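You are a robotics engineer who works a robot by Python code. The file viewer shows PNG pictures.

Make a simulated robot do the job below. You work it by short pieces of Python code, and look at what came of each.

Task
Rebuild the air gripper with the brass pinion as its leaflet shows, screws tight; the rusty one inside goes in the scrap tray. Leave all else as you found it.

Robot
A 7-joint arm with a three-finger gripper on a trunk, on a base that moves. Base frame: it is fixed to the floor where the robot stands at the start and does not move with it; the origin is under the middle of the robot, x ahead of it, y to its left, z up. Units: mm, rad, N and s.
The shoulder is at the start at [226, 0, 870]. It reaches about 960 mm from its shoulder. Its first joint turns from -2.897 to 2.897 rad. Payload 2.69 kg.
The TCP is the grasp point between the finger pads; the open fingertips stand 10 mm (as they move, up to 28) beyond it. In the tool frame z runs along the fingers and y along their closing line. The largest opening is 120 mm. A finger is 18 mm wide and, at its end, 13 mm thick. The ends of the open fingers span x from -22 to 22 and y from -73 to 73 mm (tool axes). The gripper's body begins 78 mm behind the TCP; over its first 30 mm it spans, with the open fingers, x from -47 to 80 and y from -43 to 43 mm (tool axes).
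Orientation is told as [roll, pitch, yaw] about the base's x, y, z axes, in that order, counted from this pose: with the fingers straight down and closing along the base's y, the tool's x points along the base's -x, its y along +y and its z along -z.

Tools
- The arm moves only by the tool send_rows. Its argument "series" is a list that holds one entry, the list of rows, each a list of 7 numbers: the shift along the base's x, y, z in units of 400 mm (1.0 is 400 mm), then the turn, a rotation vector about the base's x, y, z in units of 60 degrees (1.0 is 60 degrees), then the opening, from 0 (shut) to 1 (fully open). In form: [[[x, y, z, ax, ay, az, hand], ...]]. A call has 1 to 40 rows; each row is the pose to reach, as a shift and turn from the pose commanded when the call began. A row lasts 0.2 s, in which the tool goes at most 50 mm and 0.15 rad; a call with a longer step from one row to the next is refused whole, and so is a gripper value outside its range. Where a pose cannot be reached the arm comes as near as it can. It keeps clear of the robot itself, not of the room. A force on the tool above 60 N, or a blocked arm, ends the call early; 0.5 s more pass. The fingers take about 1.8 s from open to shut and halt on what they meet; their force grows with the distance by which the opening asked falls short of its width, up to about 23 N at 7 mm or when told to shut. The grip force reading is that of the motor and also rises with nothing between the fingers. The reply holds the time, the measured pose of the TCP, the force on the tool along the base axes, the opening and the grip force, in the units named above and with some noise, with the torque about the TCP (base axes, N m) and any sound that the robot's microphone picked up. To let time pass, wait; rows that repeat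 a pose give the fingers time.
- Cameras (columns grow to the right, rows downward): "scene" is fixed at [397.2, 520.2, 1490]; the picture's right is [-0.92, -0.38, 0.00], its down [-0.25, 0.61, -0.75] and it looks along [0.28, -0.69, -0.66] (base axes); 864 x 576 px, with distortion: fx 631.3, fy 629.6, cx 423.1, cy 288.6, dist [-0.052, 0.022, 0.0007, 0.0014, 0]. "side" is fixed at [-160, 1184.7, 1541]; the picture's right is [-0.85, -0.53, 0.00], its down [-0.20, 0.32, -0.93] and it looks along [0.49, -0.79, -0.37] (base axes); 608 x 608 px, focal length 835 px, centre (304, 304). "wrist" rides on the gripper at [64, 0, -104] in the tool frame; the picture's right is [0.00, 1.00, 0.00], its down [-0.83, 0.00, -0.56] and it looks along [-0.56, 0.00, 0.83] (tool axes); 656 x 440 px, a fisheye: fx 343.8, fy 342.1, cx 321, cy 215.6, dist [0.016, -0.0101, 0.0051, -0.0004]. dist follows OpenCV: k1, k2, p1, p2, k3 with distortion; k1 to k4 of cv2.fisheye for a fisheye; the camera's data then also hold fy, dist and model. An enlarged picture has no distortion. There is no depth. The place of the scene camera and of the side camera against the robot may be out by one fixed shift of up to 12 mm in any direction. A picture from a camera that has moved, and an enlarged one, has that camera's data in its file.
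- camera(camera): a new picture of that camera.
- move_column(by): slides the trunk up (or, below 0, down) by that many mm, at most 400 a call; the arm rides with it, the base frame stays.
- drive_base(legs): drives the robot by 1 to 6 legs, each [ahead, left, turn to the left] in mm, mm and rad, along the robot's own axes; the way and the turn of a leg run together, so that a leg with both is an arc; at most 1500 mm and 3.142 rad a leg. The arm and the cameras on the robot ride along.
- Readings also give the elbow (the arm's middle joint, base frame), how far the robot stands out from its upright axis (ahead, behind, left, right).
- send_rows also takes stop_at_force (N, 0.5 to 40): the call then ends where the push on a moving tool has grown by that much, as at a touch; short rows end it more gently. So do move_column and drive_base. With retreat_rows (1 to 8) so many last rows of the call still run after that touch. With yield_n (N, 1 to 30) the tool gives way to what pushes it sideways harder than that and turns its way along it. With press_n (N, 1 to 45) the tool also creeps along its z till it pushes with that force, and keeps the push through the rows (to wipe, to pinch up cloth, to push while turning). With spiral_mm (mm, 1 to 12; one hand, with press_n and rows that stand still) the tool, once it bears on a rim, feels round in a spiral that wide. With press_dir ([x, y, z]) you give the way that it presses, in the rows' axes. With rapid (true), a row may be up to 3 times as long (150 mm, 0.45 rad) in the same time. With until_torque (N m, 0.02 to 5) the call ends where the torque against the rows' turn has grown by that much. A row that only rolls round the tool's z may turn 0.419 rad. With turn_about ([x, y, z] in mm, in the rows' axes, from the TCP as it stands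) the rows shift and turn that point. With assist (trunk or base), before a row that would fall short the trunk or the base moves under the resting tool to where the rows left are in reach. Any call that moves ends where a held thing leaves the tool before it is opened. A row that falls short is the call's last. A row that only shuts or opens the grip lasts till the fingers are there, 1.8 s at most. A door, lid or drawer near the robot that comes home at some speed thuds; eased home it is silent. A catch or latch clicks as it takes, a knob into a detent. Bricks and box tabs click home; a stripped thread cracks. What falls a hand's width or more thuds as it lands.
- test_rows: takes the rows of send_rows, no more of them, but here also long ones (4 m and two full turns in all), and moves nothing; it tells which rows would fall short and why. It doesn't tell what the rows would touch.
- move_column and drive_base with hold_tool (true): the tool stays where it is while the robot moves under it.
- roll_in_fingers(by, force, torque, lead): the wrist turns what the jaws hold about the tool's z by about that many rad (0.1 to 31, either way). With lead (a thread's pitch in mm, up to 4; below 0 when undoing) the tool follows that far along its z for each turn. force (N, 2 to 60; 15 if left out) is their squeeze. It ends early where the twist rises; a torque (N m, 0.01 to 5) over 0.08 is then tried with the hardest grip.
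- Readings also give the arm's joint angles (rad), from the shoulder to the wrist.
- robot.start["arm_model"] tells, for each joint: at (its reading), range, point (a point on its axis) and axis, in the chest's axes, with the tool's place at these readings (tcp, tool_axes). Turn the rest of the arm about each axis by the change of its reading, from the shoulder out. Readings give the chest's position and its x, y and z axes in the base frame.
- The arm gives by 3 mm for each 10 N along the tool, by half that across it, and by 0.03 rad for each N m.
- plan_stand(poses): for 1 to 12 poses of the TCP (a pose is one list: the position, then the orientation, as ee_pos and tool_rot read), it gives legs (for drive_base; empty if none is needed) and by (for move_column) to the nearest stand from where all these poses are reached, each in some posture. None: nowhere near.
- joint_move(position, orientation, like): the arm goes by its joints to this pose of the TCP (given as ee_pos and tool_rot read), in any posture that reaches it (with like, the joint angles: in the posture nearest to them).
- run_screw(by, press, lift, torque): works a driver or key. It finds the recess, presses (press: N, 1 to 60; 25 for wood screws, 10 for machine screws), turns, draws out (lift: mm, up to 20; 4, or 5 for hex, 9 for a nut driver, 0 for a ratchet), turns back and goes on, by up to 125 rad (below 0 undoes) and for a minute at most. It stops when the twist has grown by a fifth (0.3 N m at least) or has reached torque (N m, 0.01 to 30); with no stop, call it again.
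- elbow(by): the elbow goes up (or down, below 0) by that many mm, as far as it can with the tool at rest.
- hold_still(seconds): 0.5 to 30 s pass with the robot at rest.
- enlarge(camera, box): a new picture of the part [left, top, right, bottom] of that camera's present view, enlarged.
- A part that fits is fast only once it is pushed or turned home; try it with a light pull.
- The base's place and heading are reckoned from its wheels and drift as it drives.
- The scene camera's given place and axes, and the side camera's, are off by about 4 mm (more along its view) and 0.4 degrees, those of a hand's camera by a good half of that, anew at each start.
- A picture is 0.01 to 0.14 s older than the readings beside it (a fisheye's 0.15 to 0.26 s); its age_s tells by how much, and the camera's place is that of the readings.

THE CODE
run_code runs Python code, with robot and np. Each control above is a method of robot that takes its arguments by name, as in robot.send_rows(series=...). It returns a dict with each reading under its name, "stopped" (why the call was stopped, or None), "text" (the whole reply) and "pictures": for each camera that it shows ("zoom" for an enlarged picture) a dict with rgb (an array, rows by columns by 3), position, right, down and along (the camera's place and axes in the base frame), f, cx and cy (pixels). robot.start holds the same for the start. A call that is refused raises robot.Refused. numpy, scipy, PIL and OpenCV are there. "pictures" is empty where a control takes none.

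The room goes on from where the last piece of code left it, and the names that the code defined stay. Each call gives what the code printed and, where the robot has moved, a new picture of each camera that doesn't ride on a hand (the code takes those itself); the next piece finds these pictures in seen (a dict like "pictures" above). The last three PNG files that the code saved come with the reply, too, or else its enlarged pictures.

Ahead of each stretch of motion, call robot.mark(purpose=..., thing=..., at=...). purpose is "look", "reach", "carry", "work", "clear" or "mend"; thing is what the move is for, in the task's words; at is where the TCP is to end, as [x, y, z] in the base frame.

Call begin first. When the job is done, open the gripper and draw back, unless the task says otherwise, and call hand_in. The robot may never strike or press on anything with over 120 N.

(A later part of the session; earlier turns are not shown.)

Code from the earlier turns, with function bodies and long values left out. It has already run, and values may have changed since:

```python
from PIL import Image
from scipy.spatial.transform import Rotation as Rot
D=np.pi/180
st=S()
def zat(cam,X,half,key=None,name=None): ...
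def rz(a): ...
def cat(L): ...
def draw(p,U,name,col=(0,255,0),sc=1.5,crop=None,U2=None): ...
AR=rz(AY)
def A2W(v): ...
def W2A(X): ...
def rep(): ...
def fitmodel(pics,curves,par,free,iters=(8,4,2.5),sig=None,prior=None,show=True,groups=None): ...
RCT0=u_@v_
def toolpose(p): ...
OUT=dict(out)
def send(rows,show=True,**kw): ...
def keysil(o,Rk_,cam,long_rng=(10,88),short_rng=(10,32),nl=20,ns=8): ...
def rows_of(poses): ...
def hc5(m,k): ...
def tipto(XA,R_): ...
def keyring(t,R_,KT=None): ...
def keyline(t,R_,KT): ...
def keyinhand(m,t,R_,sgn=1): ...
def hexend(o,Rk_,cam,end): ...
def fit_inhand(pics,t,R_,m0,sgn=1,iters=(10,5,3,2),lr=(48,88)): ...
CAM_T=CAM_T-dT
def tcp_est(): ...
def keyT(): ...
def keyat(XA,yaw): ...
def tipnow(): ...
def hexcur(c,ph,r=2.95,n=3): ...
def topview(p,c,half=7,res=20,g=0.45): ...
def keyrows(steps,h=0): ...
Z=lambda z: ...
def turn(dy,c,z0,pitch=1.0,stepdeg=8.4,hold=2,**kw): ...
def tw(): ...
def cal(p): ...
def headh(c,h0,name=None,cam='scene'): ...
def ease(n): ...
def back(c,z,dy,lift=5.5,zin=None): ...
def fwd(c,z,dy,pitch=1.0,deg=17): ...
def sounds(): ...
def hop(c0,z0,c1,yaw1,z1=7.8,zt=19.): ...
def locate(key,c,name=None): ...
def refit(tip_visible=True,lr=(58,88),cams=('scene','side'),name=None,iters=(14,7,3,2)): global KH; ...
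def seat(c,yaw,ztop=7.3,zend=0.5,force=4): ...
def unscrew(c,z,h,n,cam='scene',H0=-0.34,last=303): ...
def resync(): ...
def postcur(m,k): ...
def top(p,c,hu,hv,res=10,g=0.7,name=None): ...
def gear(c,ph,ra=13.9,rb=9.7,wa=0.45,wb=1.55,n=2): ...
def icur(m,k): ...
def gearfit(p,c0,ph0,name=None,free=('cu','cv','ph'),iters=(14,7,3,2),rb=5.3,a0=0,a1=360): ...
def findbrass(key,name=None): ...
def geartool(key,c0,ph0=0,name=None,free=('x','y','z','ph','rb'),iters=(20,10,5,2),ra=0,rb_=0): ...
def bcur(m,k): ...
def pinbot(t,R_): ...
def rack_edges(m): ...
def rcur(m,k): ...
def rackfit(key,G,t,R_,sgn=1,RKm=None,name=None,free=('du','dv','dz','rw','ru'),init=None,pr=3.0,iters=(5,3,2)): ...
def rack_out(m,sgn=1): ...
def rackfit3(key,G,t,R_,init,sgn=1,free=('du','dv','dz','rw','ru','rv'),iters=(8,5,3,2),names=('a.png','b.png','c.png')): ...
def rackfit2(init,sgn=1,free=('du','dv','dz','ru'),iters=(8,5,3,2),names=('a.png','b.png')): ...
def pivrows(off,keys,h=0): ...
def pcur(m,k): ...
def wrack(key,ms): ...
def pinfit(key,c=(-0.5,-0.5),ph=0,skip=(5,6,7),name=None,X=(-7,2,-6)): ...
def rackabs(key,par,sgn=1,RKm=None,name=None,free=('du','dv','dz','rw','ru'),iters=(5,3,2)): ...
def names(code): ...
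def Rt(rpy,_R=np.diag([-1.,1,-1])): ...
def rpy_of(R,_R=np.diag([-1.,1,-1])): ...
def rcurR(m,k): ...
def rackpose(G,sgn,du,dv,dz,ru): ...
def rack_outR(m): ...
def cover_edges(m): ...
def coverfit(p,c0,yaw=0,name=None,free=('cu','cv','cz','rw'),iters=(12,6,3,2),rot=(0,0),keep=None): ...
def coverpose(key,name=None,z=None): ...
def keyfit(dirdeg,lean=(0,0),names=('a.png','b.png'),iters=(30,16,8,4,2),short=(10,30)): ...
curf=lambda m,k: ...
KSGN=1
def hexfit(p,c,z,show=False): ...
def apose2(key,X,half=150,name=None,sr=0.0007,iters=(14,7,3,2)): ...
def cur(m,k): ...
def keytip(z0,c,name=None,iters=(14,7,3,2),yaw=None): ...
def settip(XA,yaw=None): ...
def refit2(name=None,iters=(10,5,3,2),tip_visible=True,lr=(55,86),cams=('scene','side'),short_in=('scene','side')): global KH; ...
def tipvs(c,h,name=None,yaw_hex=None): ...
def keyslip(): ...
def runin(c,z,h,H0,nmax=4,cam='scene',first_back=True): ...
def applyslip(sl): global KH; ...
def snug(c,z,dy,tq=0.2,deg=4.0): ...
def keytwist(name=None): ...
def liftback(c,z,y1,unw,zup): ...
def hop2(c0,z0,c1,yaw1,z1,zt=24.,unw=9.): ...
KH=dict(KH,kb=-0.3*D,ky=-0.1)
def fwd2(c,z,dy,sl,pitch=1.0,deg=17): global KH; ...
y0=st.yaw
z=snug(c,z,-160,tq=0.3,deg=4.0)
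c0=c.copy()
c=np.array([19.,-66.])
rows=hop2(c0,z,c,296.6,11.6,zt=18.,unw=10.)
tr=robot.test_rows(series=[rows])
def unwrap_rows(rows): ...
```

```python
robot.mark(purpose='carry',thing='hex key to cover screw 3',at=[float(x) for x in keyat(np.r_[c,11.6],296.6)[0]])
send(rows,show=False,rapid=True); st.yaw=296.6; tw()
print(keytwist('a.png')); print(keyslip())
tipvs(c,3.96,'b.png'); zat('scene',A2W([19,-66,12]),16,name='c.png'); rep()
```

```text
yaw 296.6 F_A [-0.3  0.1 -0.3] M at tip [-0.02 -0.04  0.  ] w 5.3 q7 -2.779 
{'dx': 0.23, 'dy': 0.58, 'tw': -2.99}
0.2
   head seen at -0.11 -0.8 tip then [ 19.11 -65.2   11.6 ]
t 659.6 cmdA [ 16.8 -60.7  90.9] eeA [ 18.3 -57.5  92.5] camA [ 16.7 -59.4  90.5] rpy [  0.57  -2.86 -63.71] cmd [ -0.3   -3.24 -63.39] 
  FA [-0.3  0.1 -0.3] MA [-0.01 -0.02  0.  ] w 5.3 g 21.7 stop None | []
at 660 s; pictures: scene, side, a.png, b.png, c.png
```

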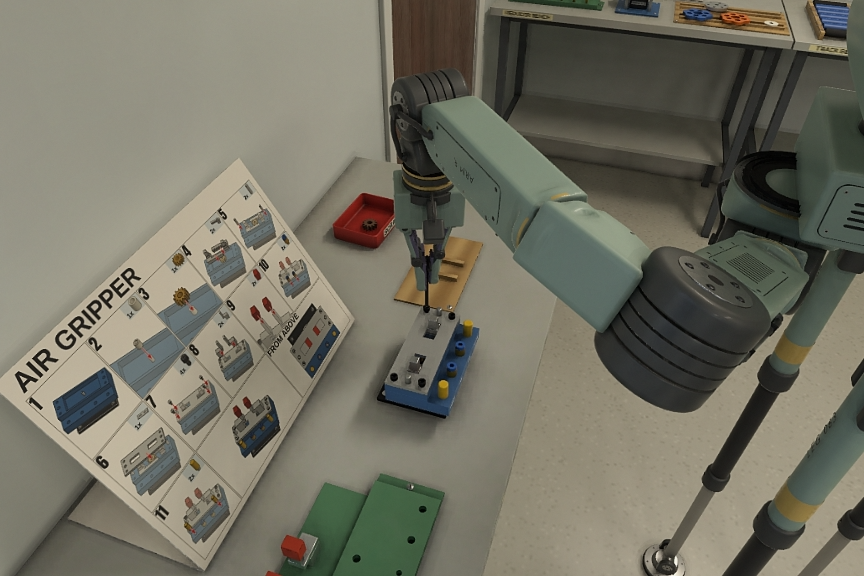

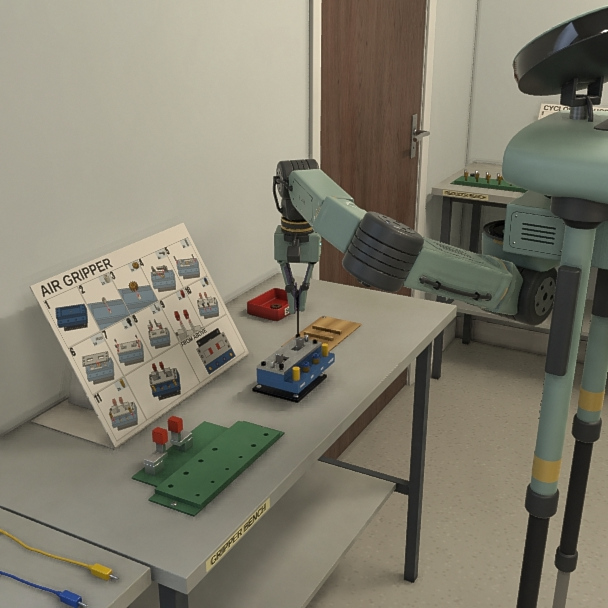

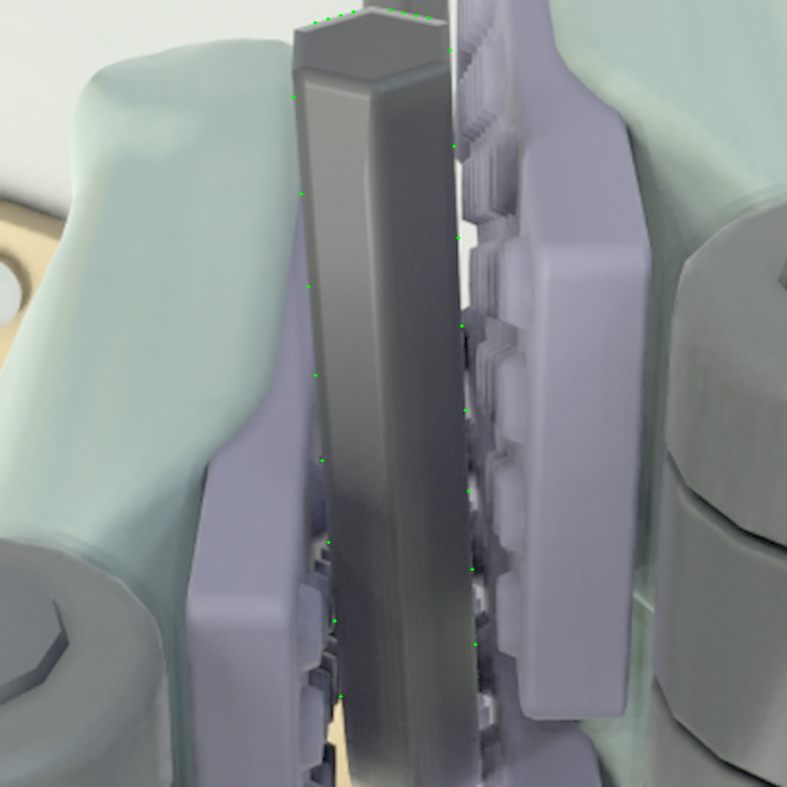

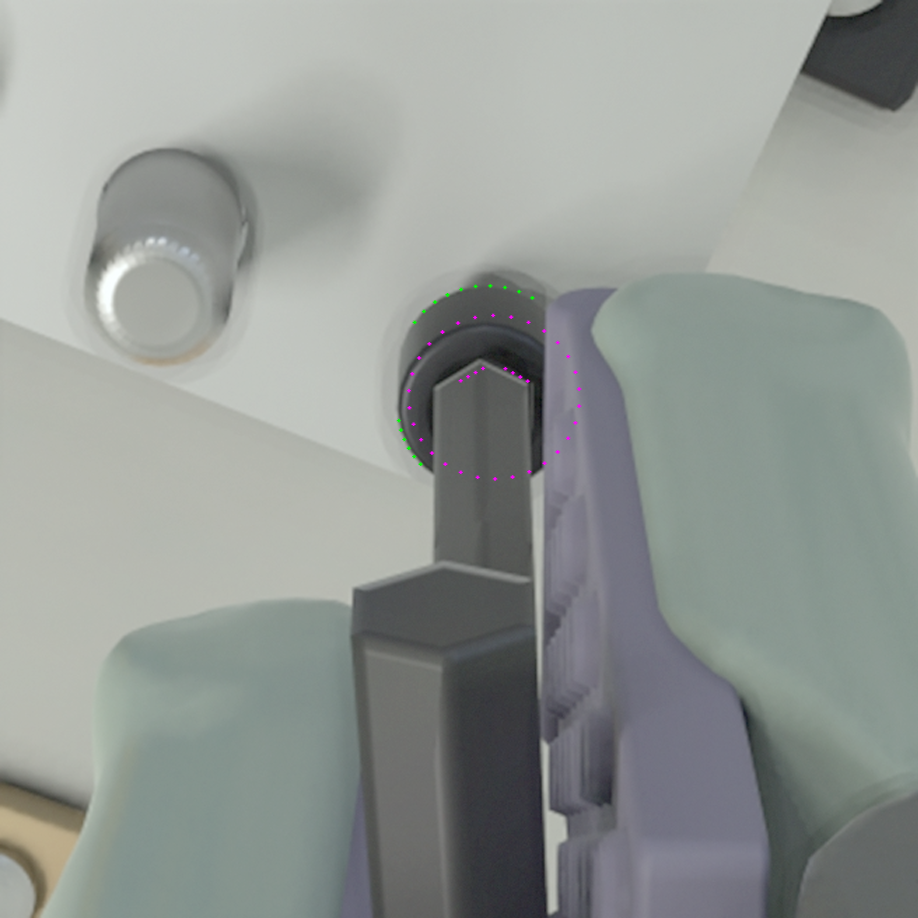

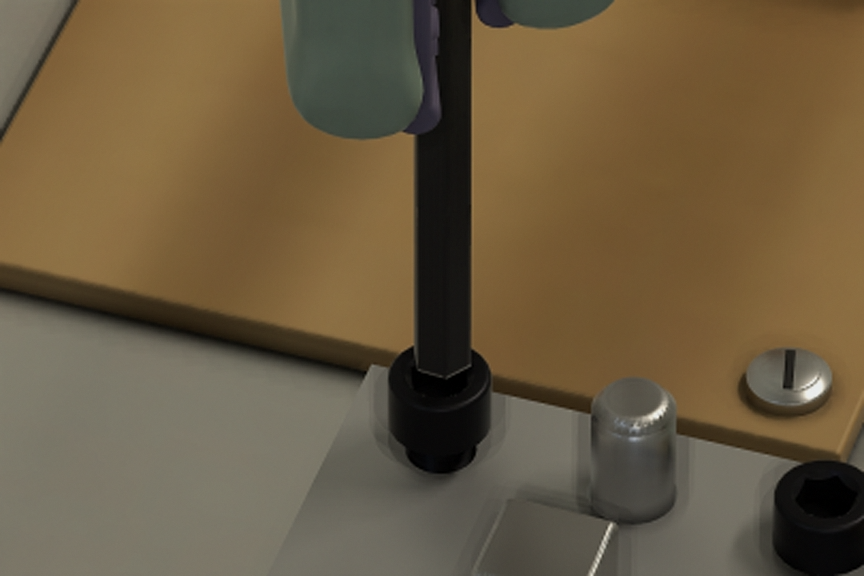

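```python
def tipfit(name=None,twist=0.,lr=(70,90),iters=(12,6,3,2),key='tf',X=None,cams=('scene','side')):
    tA=tipnow(); t,R_=apose2(key,(tA[0]*0.5,tA[1]*0.7,0) if X is None else X,110)
    tipw=t+R_@keyT()[0]
    pk=dict(zat('wrist',tipw,22)); pk.pop('w',None); pk['position']=t+R_@CAM_T; pk['right'],pk['down'],pk['along']=(R_@RCT0).T
    pics={'w':pk}
    for cam in cams: pics[cam]=cal(zat(cam,tipw+[0,0,8],20 if cam=='scene' else 30))
    o0,Rk0=keyinhand(KH,t,R_,KSGN); Rk0=Rk0@rz(twist*D)
    def cur(m,k):
        d=np.array([m['x'],m['y'],m['z']]); o=o0+d; camk=pics[k]['position']+d
        L_=[hexend(o,Rk0,camk,'tip')]
        if k!='w': L_.append(keysil(o,Rk0,camk,long_rng=(78,88),ns=0,nl=5))
        return cat(L_)
    m,out=fitmodel(pics,cur,dict(x=0.,y=0.,z=0.),['x','y','z'],iters=iters,groups={k:-1 for k in pics},show=True)
    tip=tipw+[m['x'],m['y'],m['z']]; print('   true tip A',W2A(tip).round(2),'cmd',tA.round(2),'in tool',(R_.T@(tip-t)).round(2),'model',keyT()[0].round(2))
    if name:
        ims=[]
        for k in out:
            q=dict(out[k]); q['rgb']=255*(np.asarray(q['rgb'])/255.)**0.5; draw(q,q['U'],'tmp.jpg',sc=1); im=np.asarray(Image.open('tmp.jpg')); H_,W_=im.shape[:2]; ims.append(im[H_//2-250:H_//2+250,W_//2-200:W_//2+200])
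        Image.fromarray(np.hstack(ims)).save(name)
    return W2A(tip),R_.T@(tip-t)
tipA,tipT=tipfit('a.png',twist=-3,iters=(20,10,4,2))
```

```text
tf n 115 / 239 med px 0.24 corr [-3.4150e-01  4.1400e-01  1.2161e+00  2.0000e-04 -2.5000e-03 -2.0000e-04]
TRUE [ 16.21 -60.23  92.02] [  0.46  -2.81 -63.73]
w n 8 / 8 med px 0.52 corr 
scene n 18 / 18 med px 0.59 corr 
side n 17 / 18 med px 0.51 corr 
{'x': -0.813, 'y': 0.028, 'z': 0.544}
   true tip A [ 18.34 -64.53  13.26] cmd [ 19.  -66.   11.6] in tool [-0.92 -0.32 78.9 ] model [-1.28  0.39 79.47]
at 660 s; pictures: a.png
```

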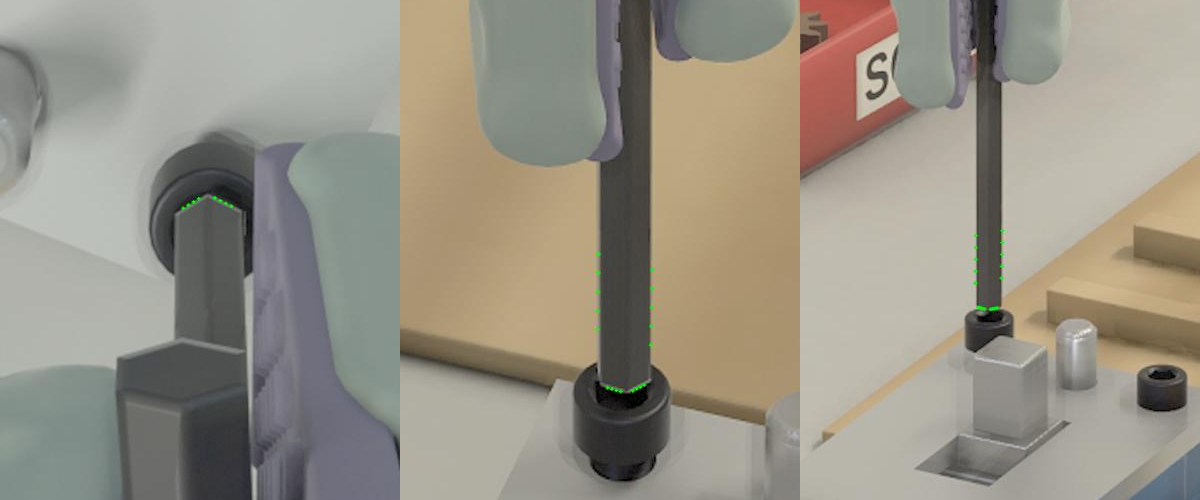

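```python
def setkeytip(tx,ty,tz,ky=None):
    """swing the key's model about its pivot in the pads till its tip is at this place in the tool"""
    global KH
    if ky is not None: KH=dict(KH,ky=ky)
    for _ in range(4):
        T=keyT()[0]; applyslip(-(tx-T[0])/(57/49.)); KH=dict(KH,kb=KH['kb']-(ty-T[1])/93.,kz=KH['kz']+(tz-T[2]))
    print('   key',{k:round(float(v/(D if k in('ka','kb') else 1)),2) for k,v in KH.items()},keyT()[0].round(2))
setkeytip(-1.05,-0.15,79.2,ky=0.35)
t,R_=toolpose(OUT['tf']); Rb=Rot.from_rotvec(0.75*Rot.from_matrix(R_@st.cR.T).as_rotvec()).as_matrix()@st.cR
st.cR=Rb; st.cp=A2W([18.45,-64.7,13.0])-Rb@keyT()[0]; print(tipnow())
robot.mark(purpose='work',thing='cover screw 3',at=[float(x) for x in keyat(np.r_[c,5.5],294)[0]])
def seat2(c,yaw,zs,force=3):
    r=send(keyrows([(np.r_[c[:2],z_],yaw) for z_ in zs]),stop_at_force=force,show=False); st.yaw=yaw; tw()
seat2(c,294.,[11.8,11.0,10.3,9.6,8.9,8.2,7.4,6.6,5.9,5.4,5.4])
print(tipnow().round(2)); zat('scene',A2W([19,-66,9]),16,name='a.png'); tipvs(c,3.96,'b.png')
```

```text
key {'kx': -6.69, 'ky': 0.35, 'kz': -13.63, 'ka': 3.48, 'kb': 0.31} [-1.05 -0.15 79.2 ]
[ 18.45 -64.7   13.  ]
   yaw 294.0 F_A [ 0.   0.5 -0.3] M at tip [-0.08  0.02  0.03] w 5.3 q7 -2.74 stopped in row 11: the force on the tool changed by as much as was asked; the commanded pose now lies on the row's line, as far along as the tool got
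[ 20.04 -65.38   5.36]
   head seen at 0.89 1.5 tip then [ 19.16 -66.88   5.36]
at 662 s; pictures: scene, side, a.png, b.png
```

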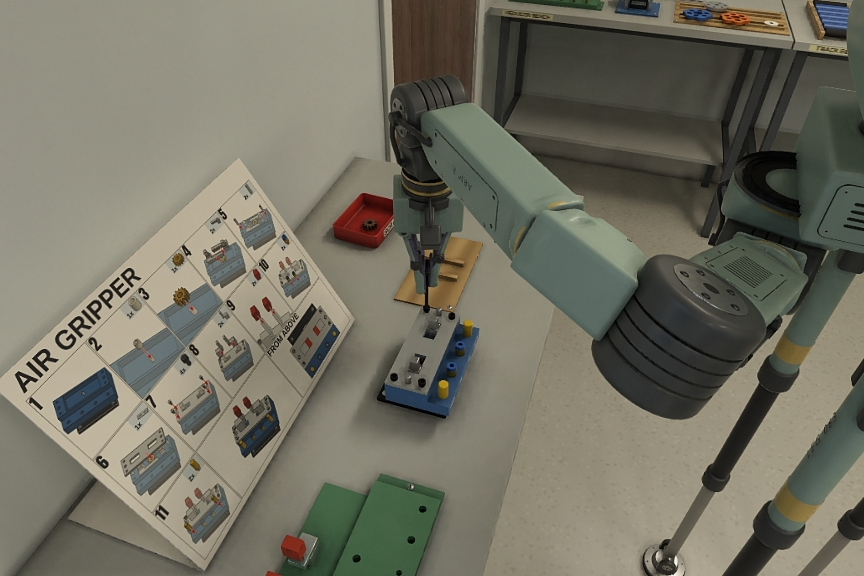

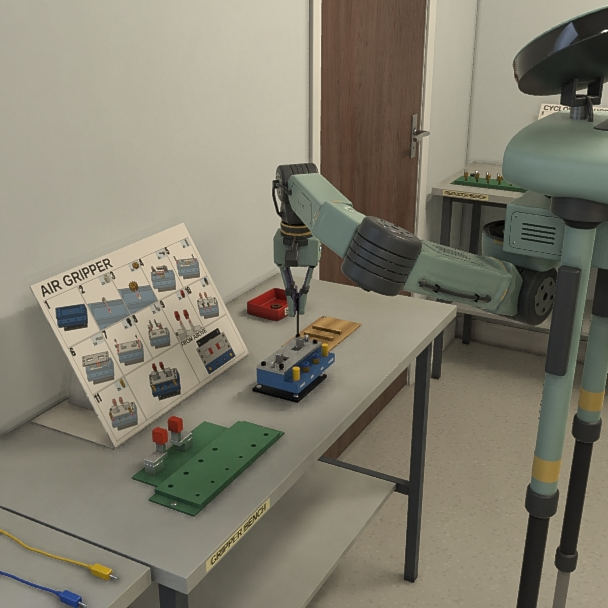

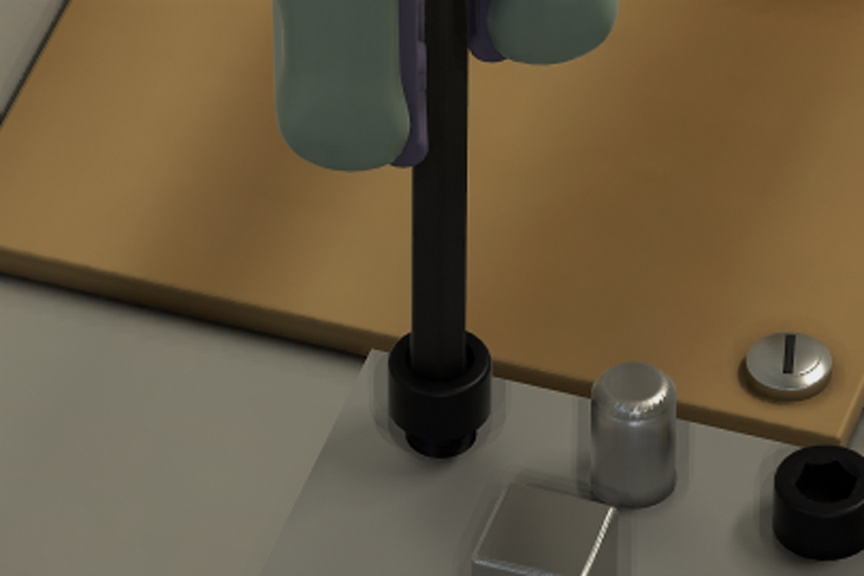

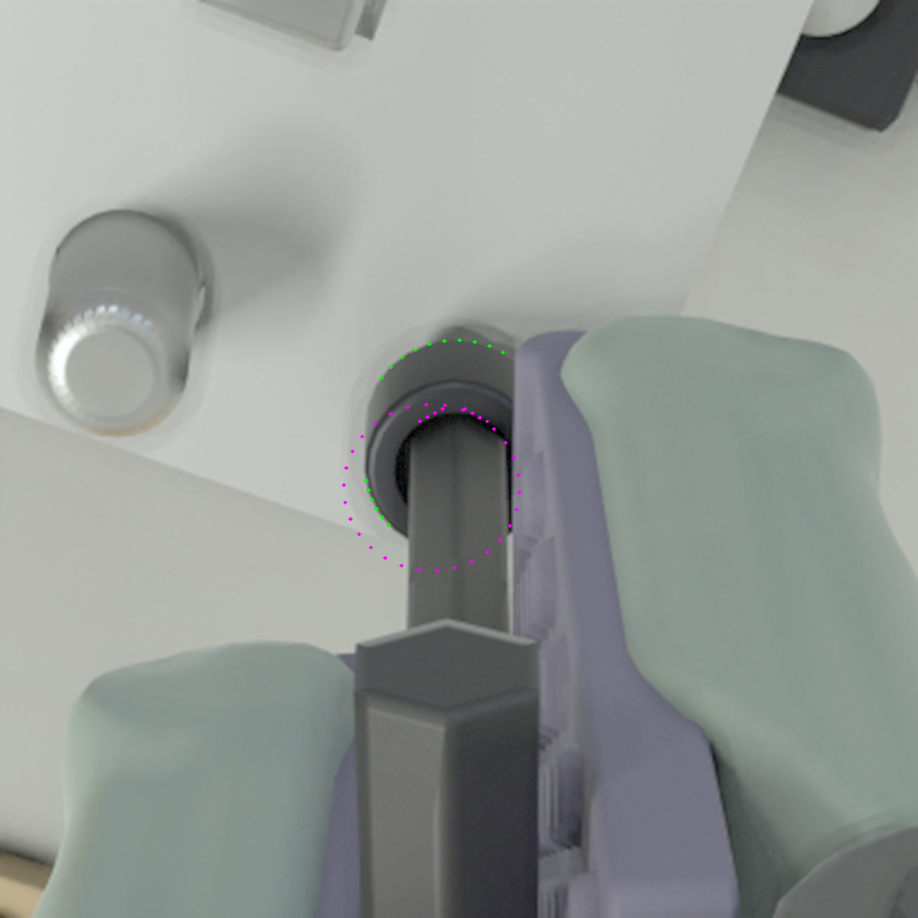

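```python
settip((19,-66,5.6),294.); kt=keytwist(); print(kt)
setkeytip(-1.05,0.25,79.2,ky=0.35+kt['dy']); print(tipnow().round(2),keyslip())
h,du=headh(c,3.74); print(h,du)
z=fwd(c,5.6,-(294+24)); hn,du=headh(c,h-0.87,'a.png'); print('head',hn+0.22,du,'sank',h-hn,'slip',keyslip(),sounds(),'z',z); h=hn
```

```text
{'dx': 0.06, 'dy': -0.02, 'tw': -1.15}
   key {'kx': -6.69, 'ky': 0.33, 'kz': -13.63, 'ka': 3.48, 'kb': 0.05} [-1.05  0.25 79.2 ]
[ 19.37 -65.86   5.6 ] -0.05
3.72 -0.07
   yaw -24.0 F_A [-0.4 -0.4 -0.5] M at tip [ 0.01 -0.02 -0.01] w 5.3 q7 2.691 
head 3.0300000000000002 -0.07 sank 0.9100000000000001 slip 0.23 [] z 4.716666666666667
at 667 s; pictures: scene, side, a.png
```

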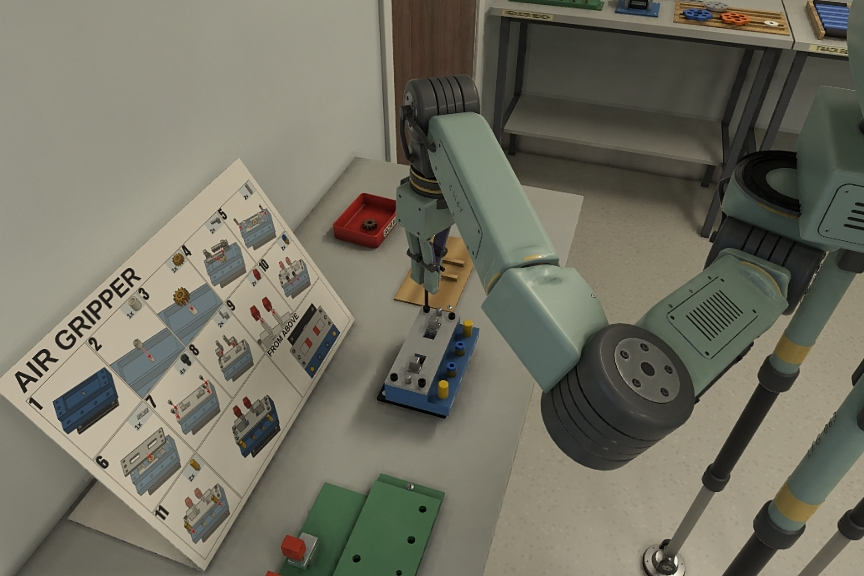

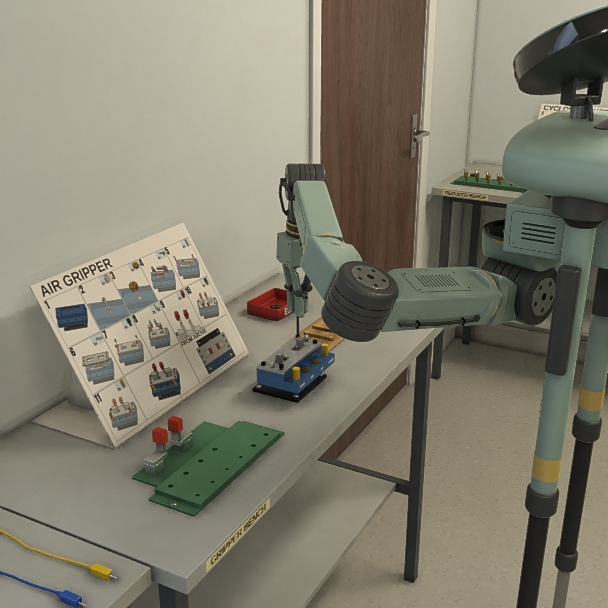

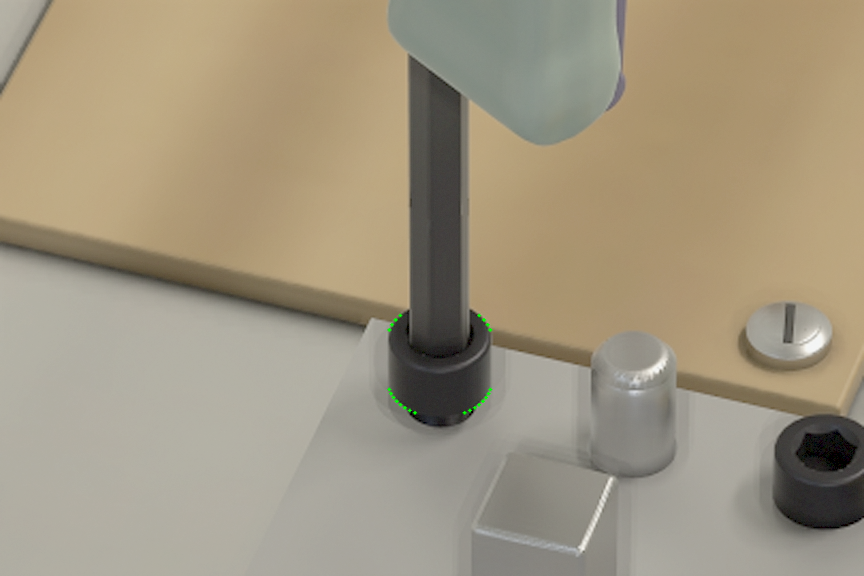

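```python
def runin(c,z,h,H0,nmax=4,cam='scene',maxslip=0.6):
    for i in range(nmax):
        if h-H0<1.1: break
        back(c,z,303,lift=5.3)
        if np.linalg.norm(st.r['mean force'])>3.5: print('not seated'); return z,h,False
        z=fwd(c,z,-303); s_=sounds(); hn,du=headh(c,h-0.83,'a.png',cam); sl=keyslip(); print('stroke',i,'head',round(hn-H0,2),'du',du,'slip',sl,s_)
        sank=h-hn; h=hn
        if sank<0.55 or np.linalg.norm(st.F)>6 or s_ or abs(sl)>maxslip: return z,h,False
    return z,h,True
z,h,ok=runin(c,z,h,-0.22,nmax=3); print(z,h,ok)
```

```text
yaw 279.0 F_A [-0.2 -0.2  0. ] M at tip [ 0.07 -0.04 -0.05] w 5.3 q7 -2.47 
   yaw -24.0 F_A [-0.5 -1.1 -0.1] M at tip [ 0.1  -0.06  0.01] w 5.3 q7 2.702 
stroke 0 head 2.23 du -0.08 slip 0.88 []
3.875 2.01 False
at 676 s; pictures: scene, side, a.png
```

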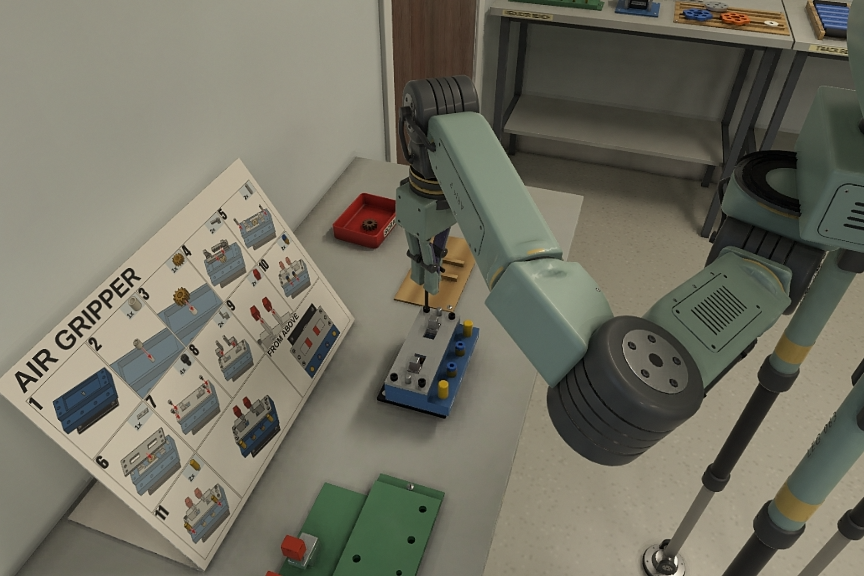

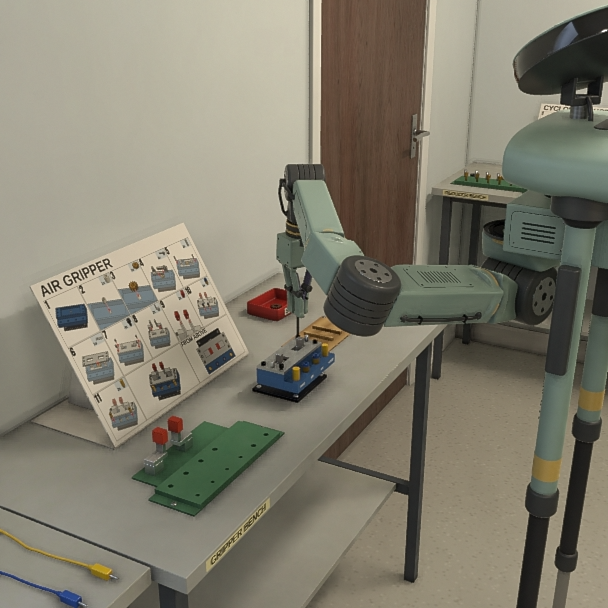

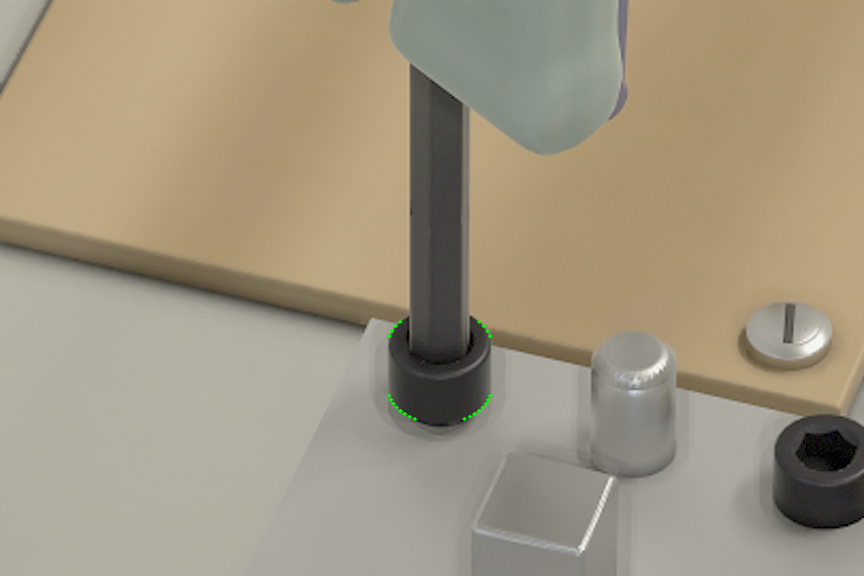

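```python
t,R_=apose2('k3a',(5,-45,0),110)
print('cmd',W2A(st.cp).round(2),(rpy_of(st.cR)/D).round(2)); e=W2A(t+R_@keyT()[0])-tipnow(); print('tip error by the hand',e.round(2)); print(keytwist())
```

```text
k3a n 82 / 198 med px 0.23 corr [ 9.530e-02  9.320e-02  9.218e-01  2.000e-04 -3.000e-04 -1.200e-03]
TRUE [ 13.7  -63.41  83.71] [  0.44  -3.32 -23.89]
cmd [ 13.67 -63.57  82.87] [  0.05  -3.48 -24.  ]
tip error by the hand [0.1  0.75 0.83]
{'dx': 0.88, 'dy': 0.12, 'tw': 0.04}
at 676 s; pictures: 1419_zoom.png, 1421_zoom.png
```

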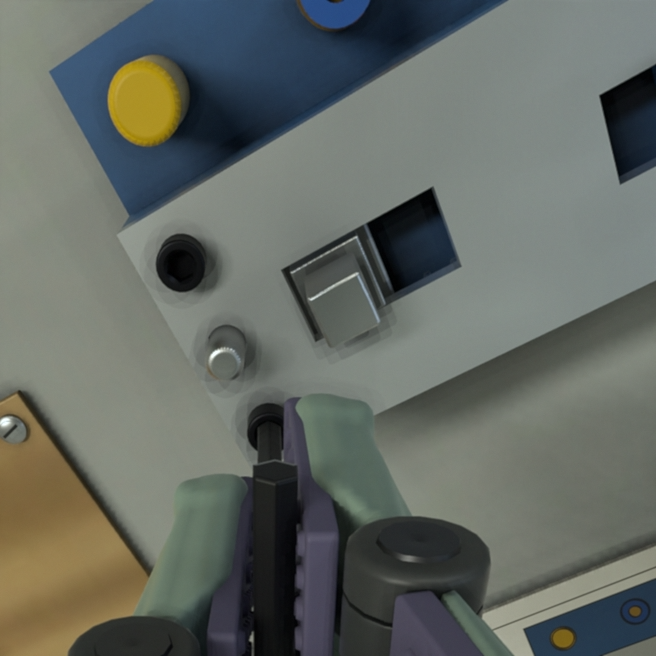

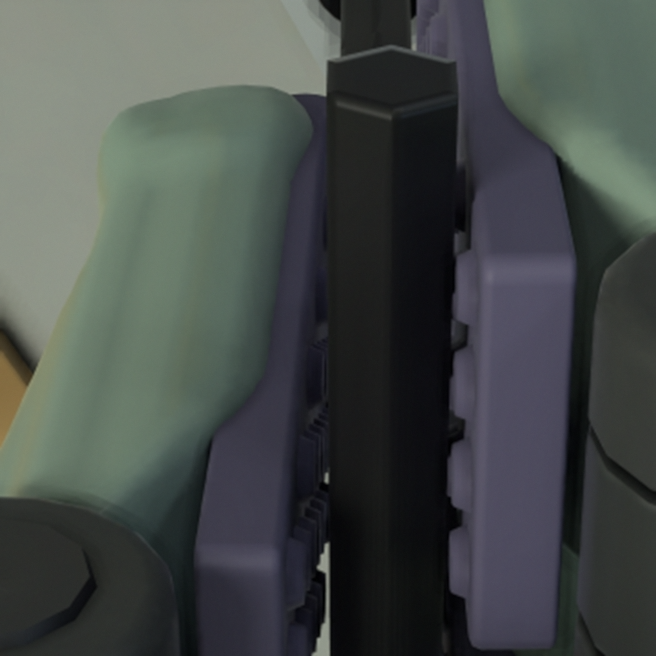

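```python
st.cp=st.cp+AR@np.array([0,0.5,0.3])
def runin(c,z,h,H0,nmax=4,cam='scene',tx=-0.9,maxslip=1.3):
    for i in range(nmax):
        if h-H0<1.1: break
        applyslip(0.8*keyslip())
        back(c,z,303,lift=5.3)
        if np.linalg.norm(st.r['mean force'])>3.5: print('not seated'); return z,h,False
        z=fwd2(c,z,-303,-(tx-keyT()[0][0])/(57/49.)); s_=sounds(); hn,du=headh(c,h-0.83,'a.png',cam); sl=keyslip(); print('stroke',i,'head',round(hn-H0,2),'du',du,'slip',sl,s_)
        sank=h-hn; h=hn
        if sank<0.55 or np.linalg.norm(st.F)>6 or s_ or abs(sl)>maxslip: return z,h,False
    return z,h,True
z,h,ok=runin(c,z,h,-0.22,nmax=2); print(z,h,ok)
```

```text
yaw 279.0 F_A [-0.   0.1 -0.2] M at tip [-0.01 -0.    0.02] w 5.3 q7 -2.468 
   yaw -24.0 F_A [-0.6 -0.  -0.7] M at tip [-0.03 -0.03  0.01] w 5.3 q7 2.709 
stroke 0 head 1.42 du -0.08 slip 0.01 []
   yaw 279.0 F_A [-1.3 -0.2  1. ] M at tip [-0.   -0.04 -0.02] w 5.3 q7 -2.48 
   yaw -24.0 F_A [-0.1 -0.8 -0.2] M at tip [ 0.06 -0.    0.  ] w 5.3 q7 2.702 
stroke 1 head 0.56 du -0.08 slip 0.52 []
2.1916666666666664 0.34 True
at 695 s; pictures: scene, side, a.png
```

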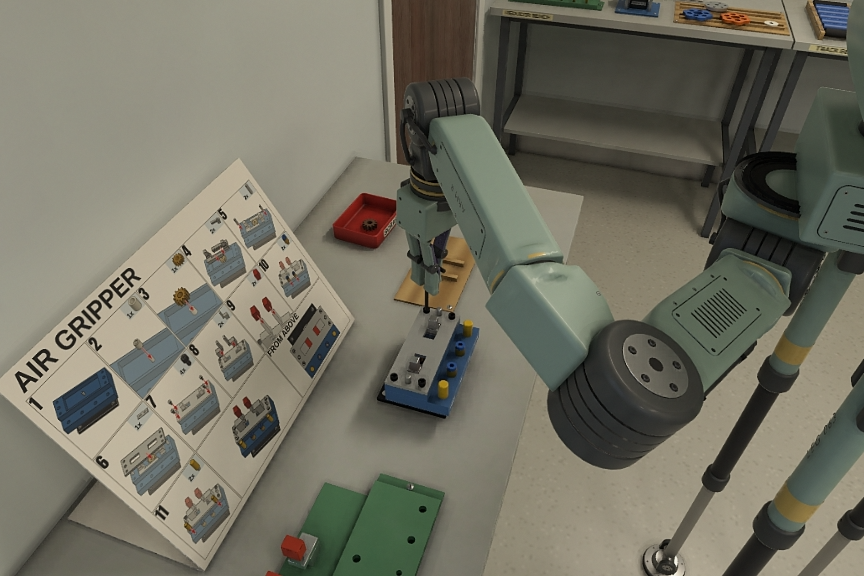

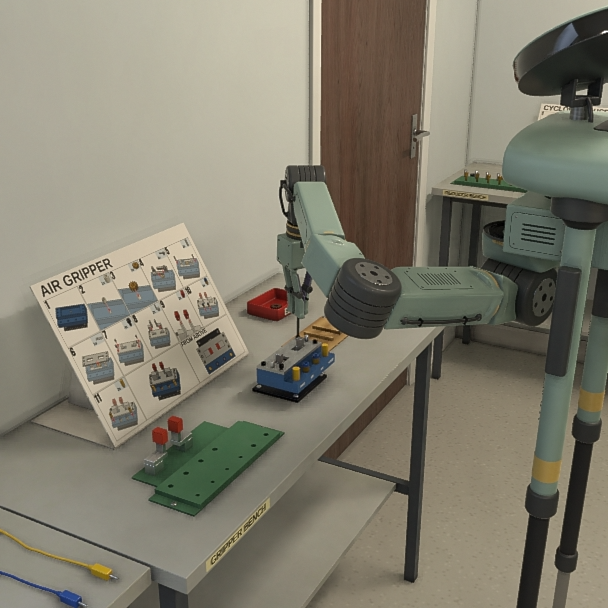

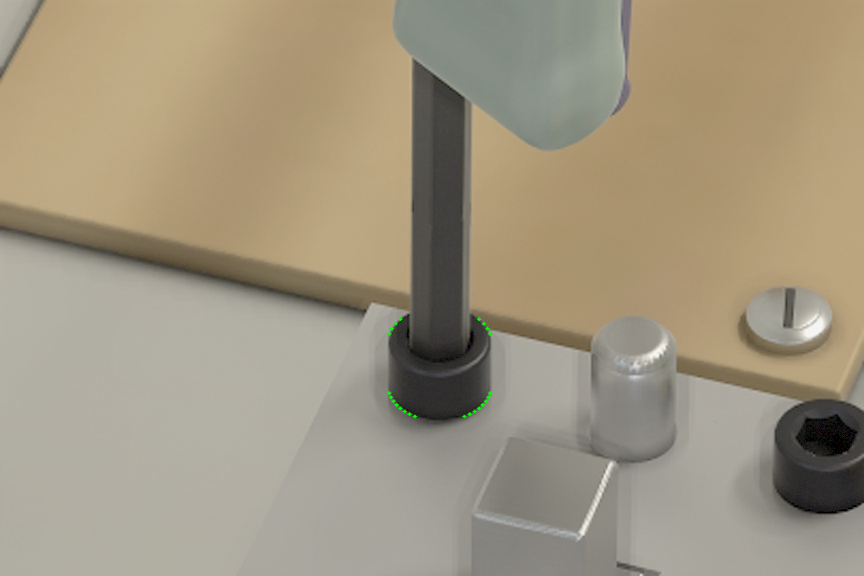

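```python
def finish(c,z,fast,tq=0.3,slow=4.0,ymin=-24,tx=-0.7):
    global KH
    y0=st.yaw; n=int(np.ceil(fast/22+1.6)); w_=np.minimum(np.minimum((np.arange(n)+1)*0.45,1),0.3+0.3*(n-1-np.arange(n))); w_=w_/w_.sum()*fast
    ang=list(np.cumsum(w_))
    while len(ang)<40 and y0-ang[-1]-slow>=ymin: ang.append(ang[-1]+slow)
    K0=dict(KH); sl=-(tx-keyT()[0][0])/(57/49.); poses=[]
    for a_ in ang:
        KH=dict(K0); applyslip(sl*min(1,a_/(0.8*fast))); poses.append((*keyat(np.r_[c[:2],z-a_/360],y0-a_),0))
    print('steps',np.round(w_),'to',round(ang[-1]))
    r=send(rows_of(poses),show=False,rapid=True,until_torque=tq)
    if r['stopped']:
        y=rpy_of(st.R@keyT()[1])[2]/D; st.yaw=y+360*round((y0-ang[-1]*0.7-y)/360); z=z+(st.yaw-y0)/360; settip(np.r_[c[:2],z])
    else: st.yaw=y0-ang[-1]; z-=ang[-1]/360
    tw(); print('   turned',round(y0-st.yaw),sounds()); return z
applyslip(0.8*keyslip()); back(c,z,303,lift=5.3)
if np.linalg.norm(st.r['mean force'])<3.5:
    z=finish(c,z,175); print(headh(c,-0.2,'b.png')); zat('wrist',st.cp+st.cR@np.array([15,0,-14]),45,name='a.png')
```

```text
yaw 279.0 F_A [-0.6  0.1  1.1] M at tip [-0.05 -0.    0.03] w 5.3 q7 -2.471 
steps [10. 19. 21. 21. 21. 21. 21. 19. 13.  6.] to 295
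   yaw 13.6 F_A [-0.2  0.2  0. ] M at tip [0.05 0.01 0.16] w 5.7 q7 2.03 stopped in row 34: the torque grew by the amount asked; the commanded pose is now the measured one
   turned 265 ['stopped in row 34: the torque grew by the amount asked; the commanded pose is now the measured one']
(np.float64(-0.24), np.float64(-0.09))
at 708 s; pictures: scene, side, b.png, a.png
```

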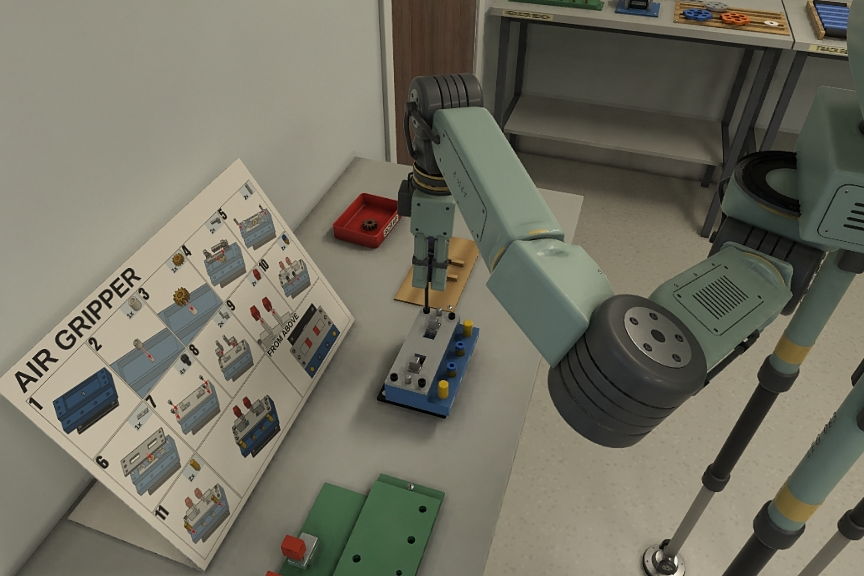

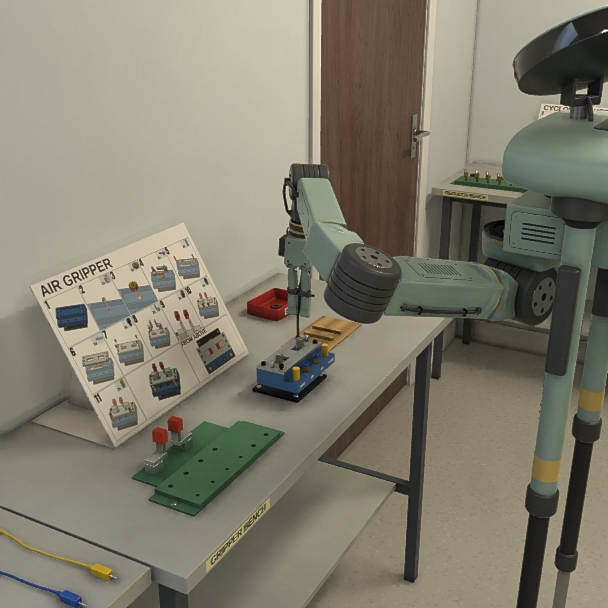

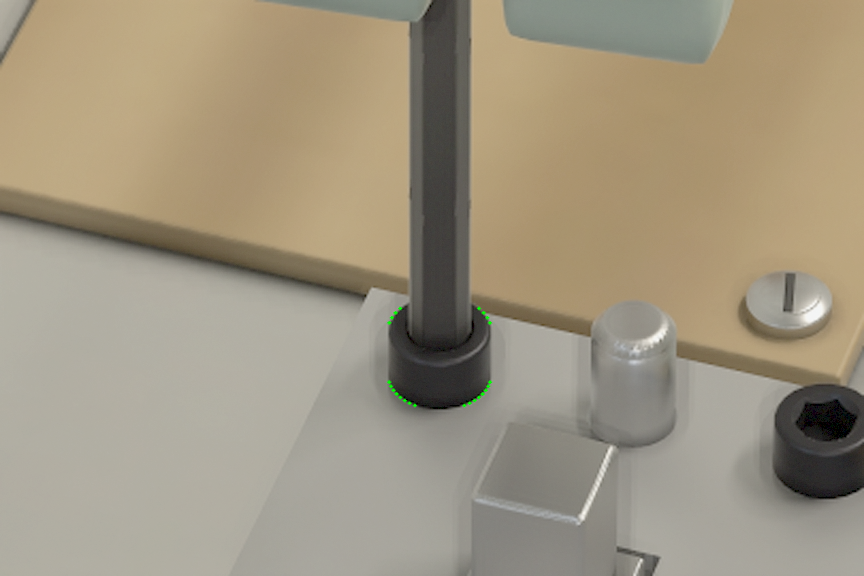

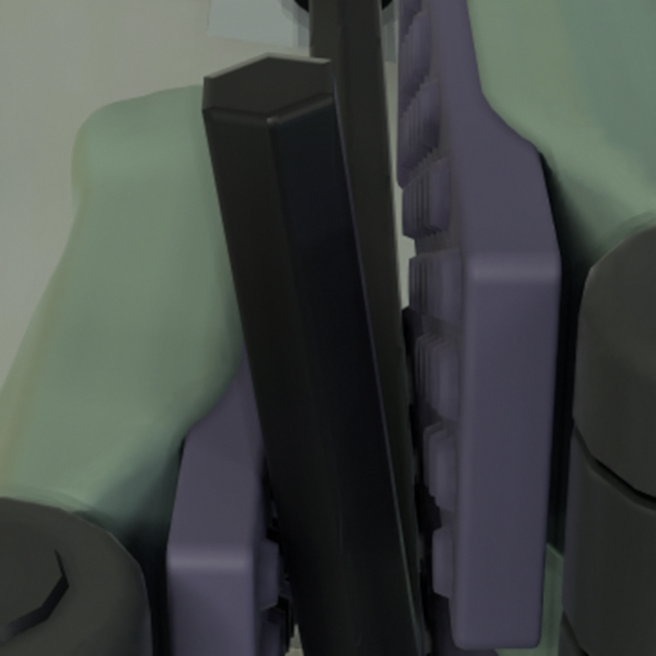

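```python
c0=c.copy(); c=np.array([-19.,66.])
rows=hop2(c0,z,c,282.9,11.4,zt=24.,unw=12.)
tr=robot.test_rows(series=[unwrap_rows(rows)]); print(len(rows),tr['text'][:400])
if tr['text'].startswith('every row'):
    robot.mark(purpose='carry',thing='hex key to cover screw 4',at=[float(x) for x in keyat(np.r_[c,11.4],282.9)[0]])
    send(rows,show=False,rapid=True); st.yaw=282.9; tw()
    kt=keytwist('b.png'); print(kt)
    tipA,tipT=tipfit('a.png',twist=kt['tw'],iters=(20,10,4,2),X=(-15,75,0)); tipvs(c,4.0,'c.png')
```

```text
25 every row is in reach
   yaw 282.9 F_A [-0.2  0.  -0.3] M at tip [ 0.01 -0.02  0.02] w 5.2 q7 -2.192 
{'dx': 1.01, 'dy': -0.39, 'tw': -0.13}
tf n 67 / 71 med px 0.43 corr [-2.043e-01  8.460e-01  2.726e-01  8.400e-03 -2.000e-04 -4.000e-04]
TRUE [-20.6   72.3   90.88] [  0.82  -3.77 -77.45]
w n 8 / 8 med px 0.91 corr 
scene n 18 / 18 med px 0.53 corr 
side n 21 / 22 med px 0.54 corr 
{'x': 0.321, 'y': 0.27, 'z': 0.25}
   true tip A [-17.98  66.92  12.19] cmd [-19.   66.   11.4] in tool [-0.53  0.63 78.9 ] model [-0.7   0.25 79.16]
   head seen at -0.93 0.27 tip then [-18.07  65.73  11.4 ]
at 713 s; pictures: scene, side, b.png, a.png, c.png
```

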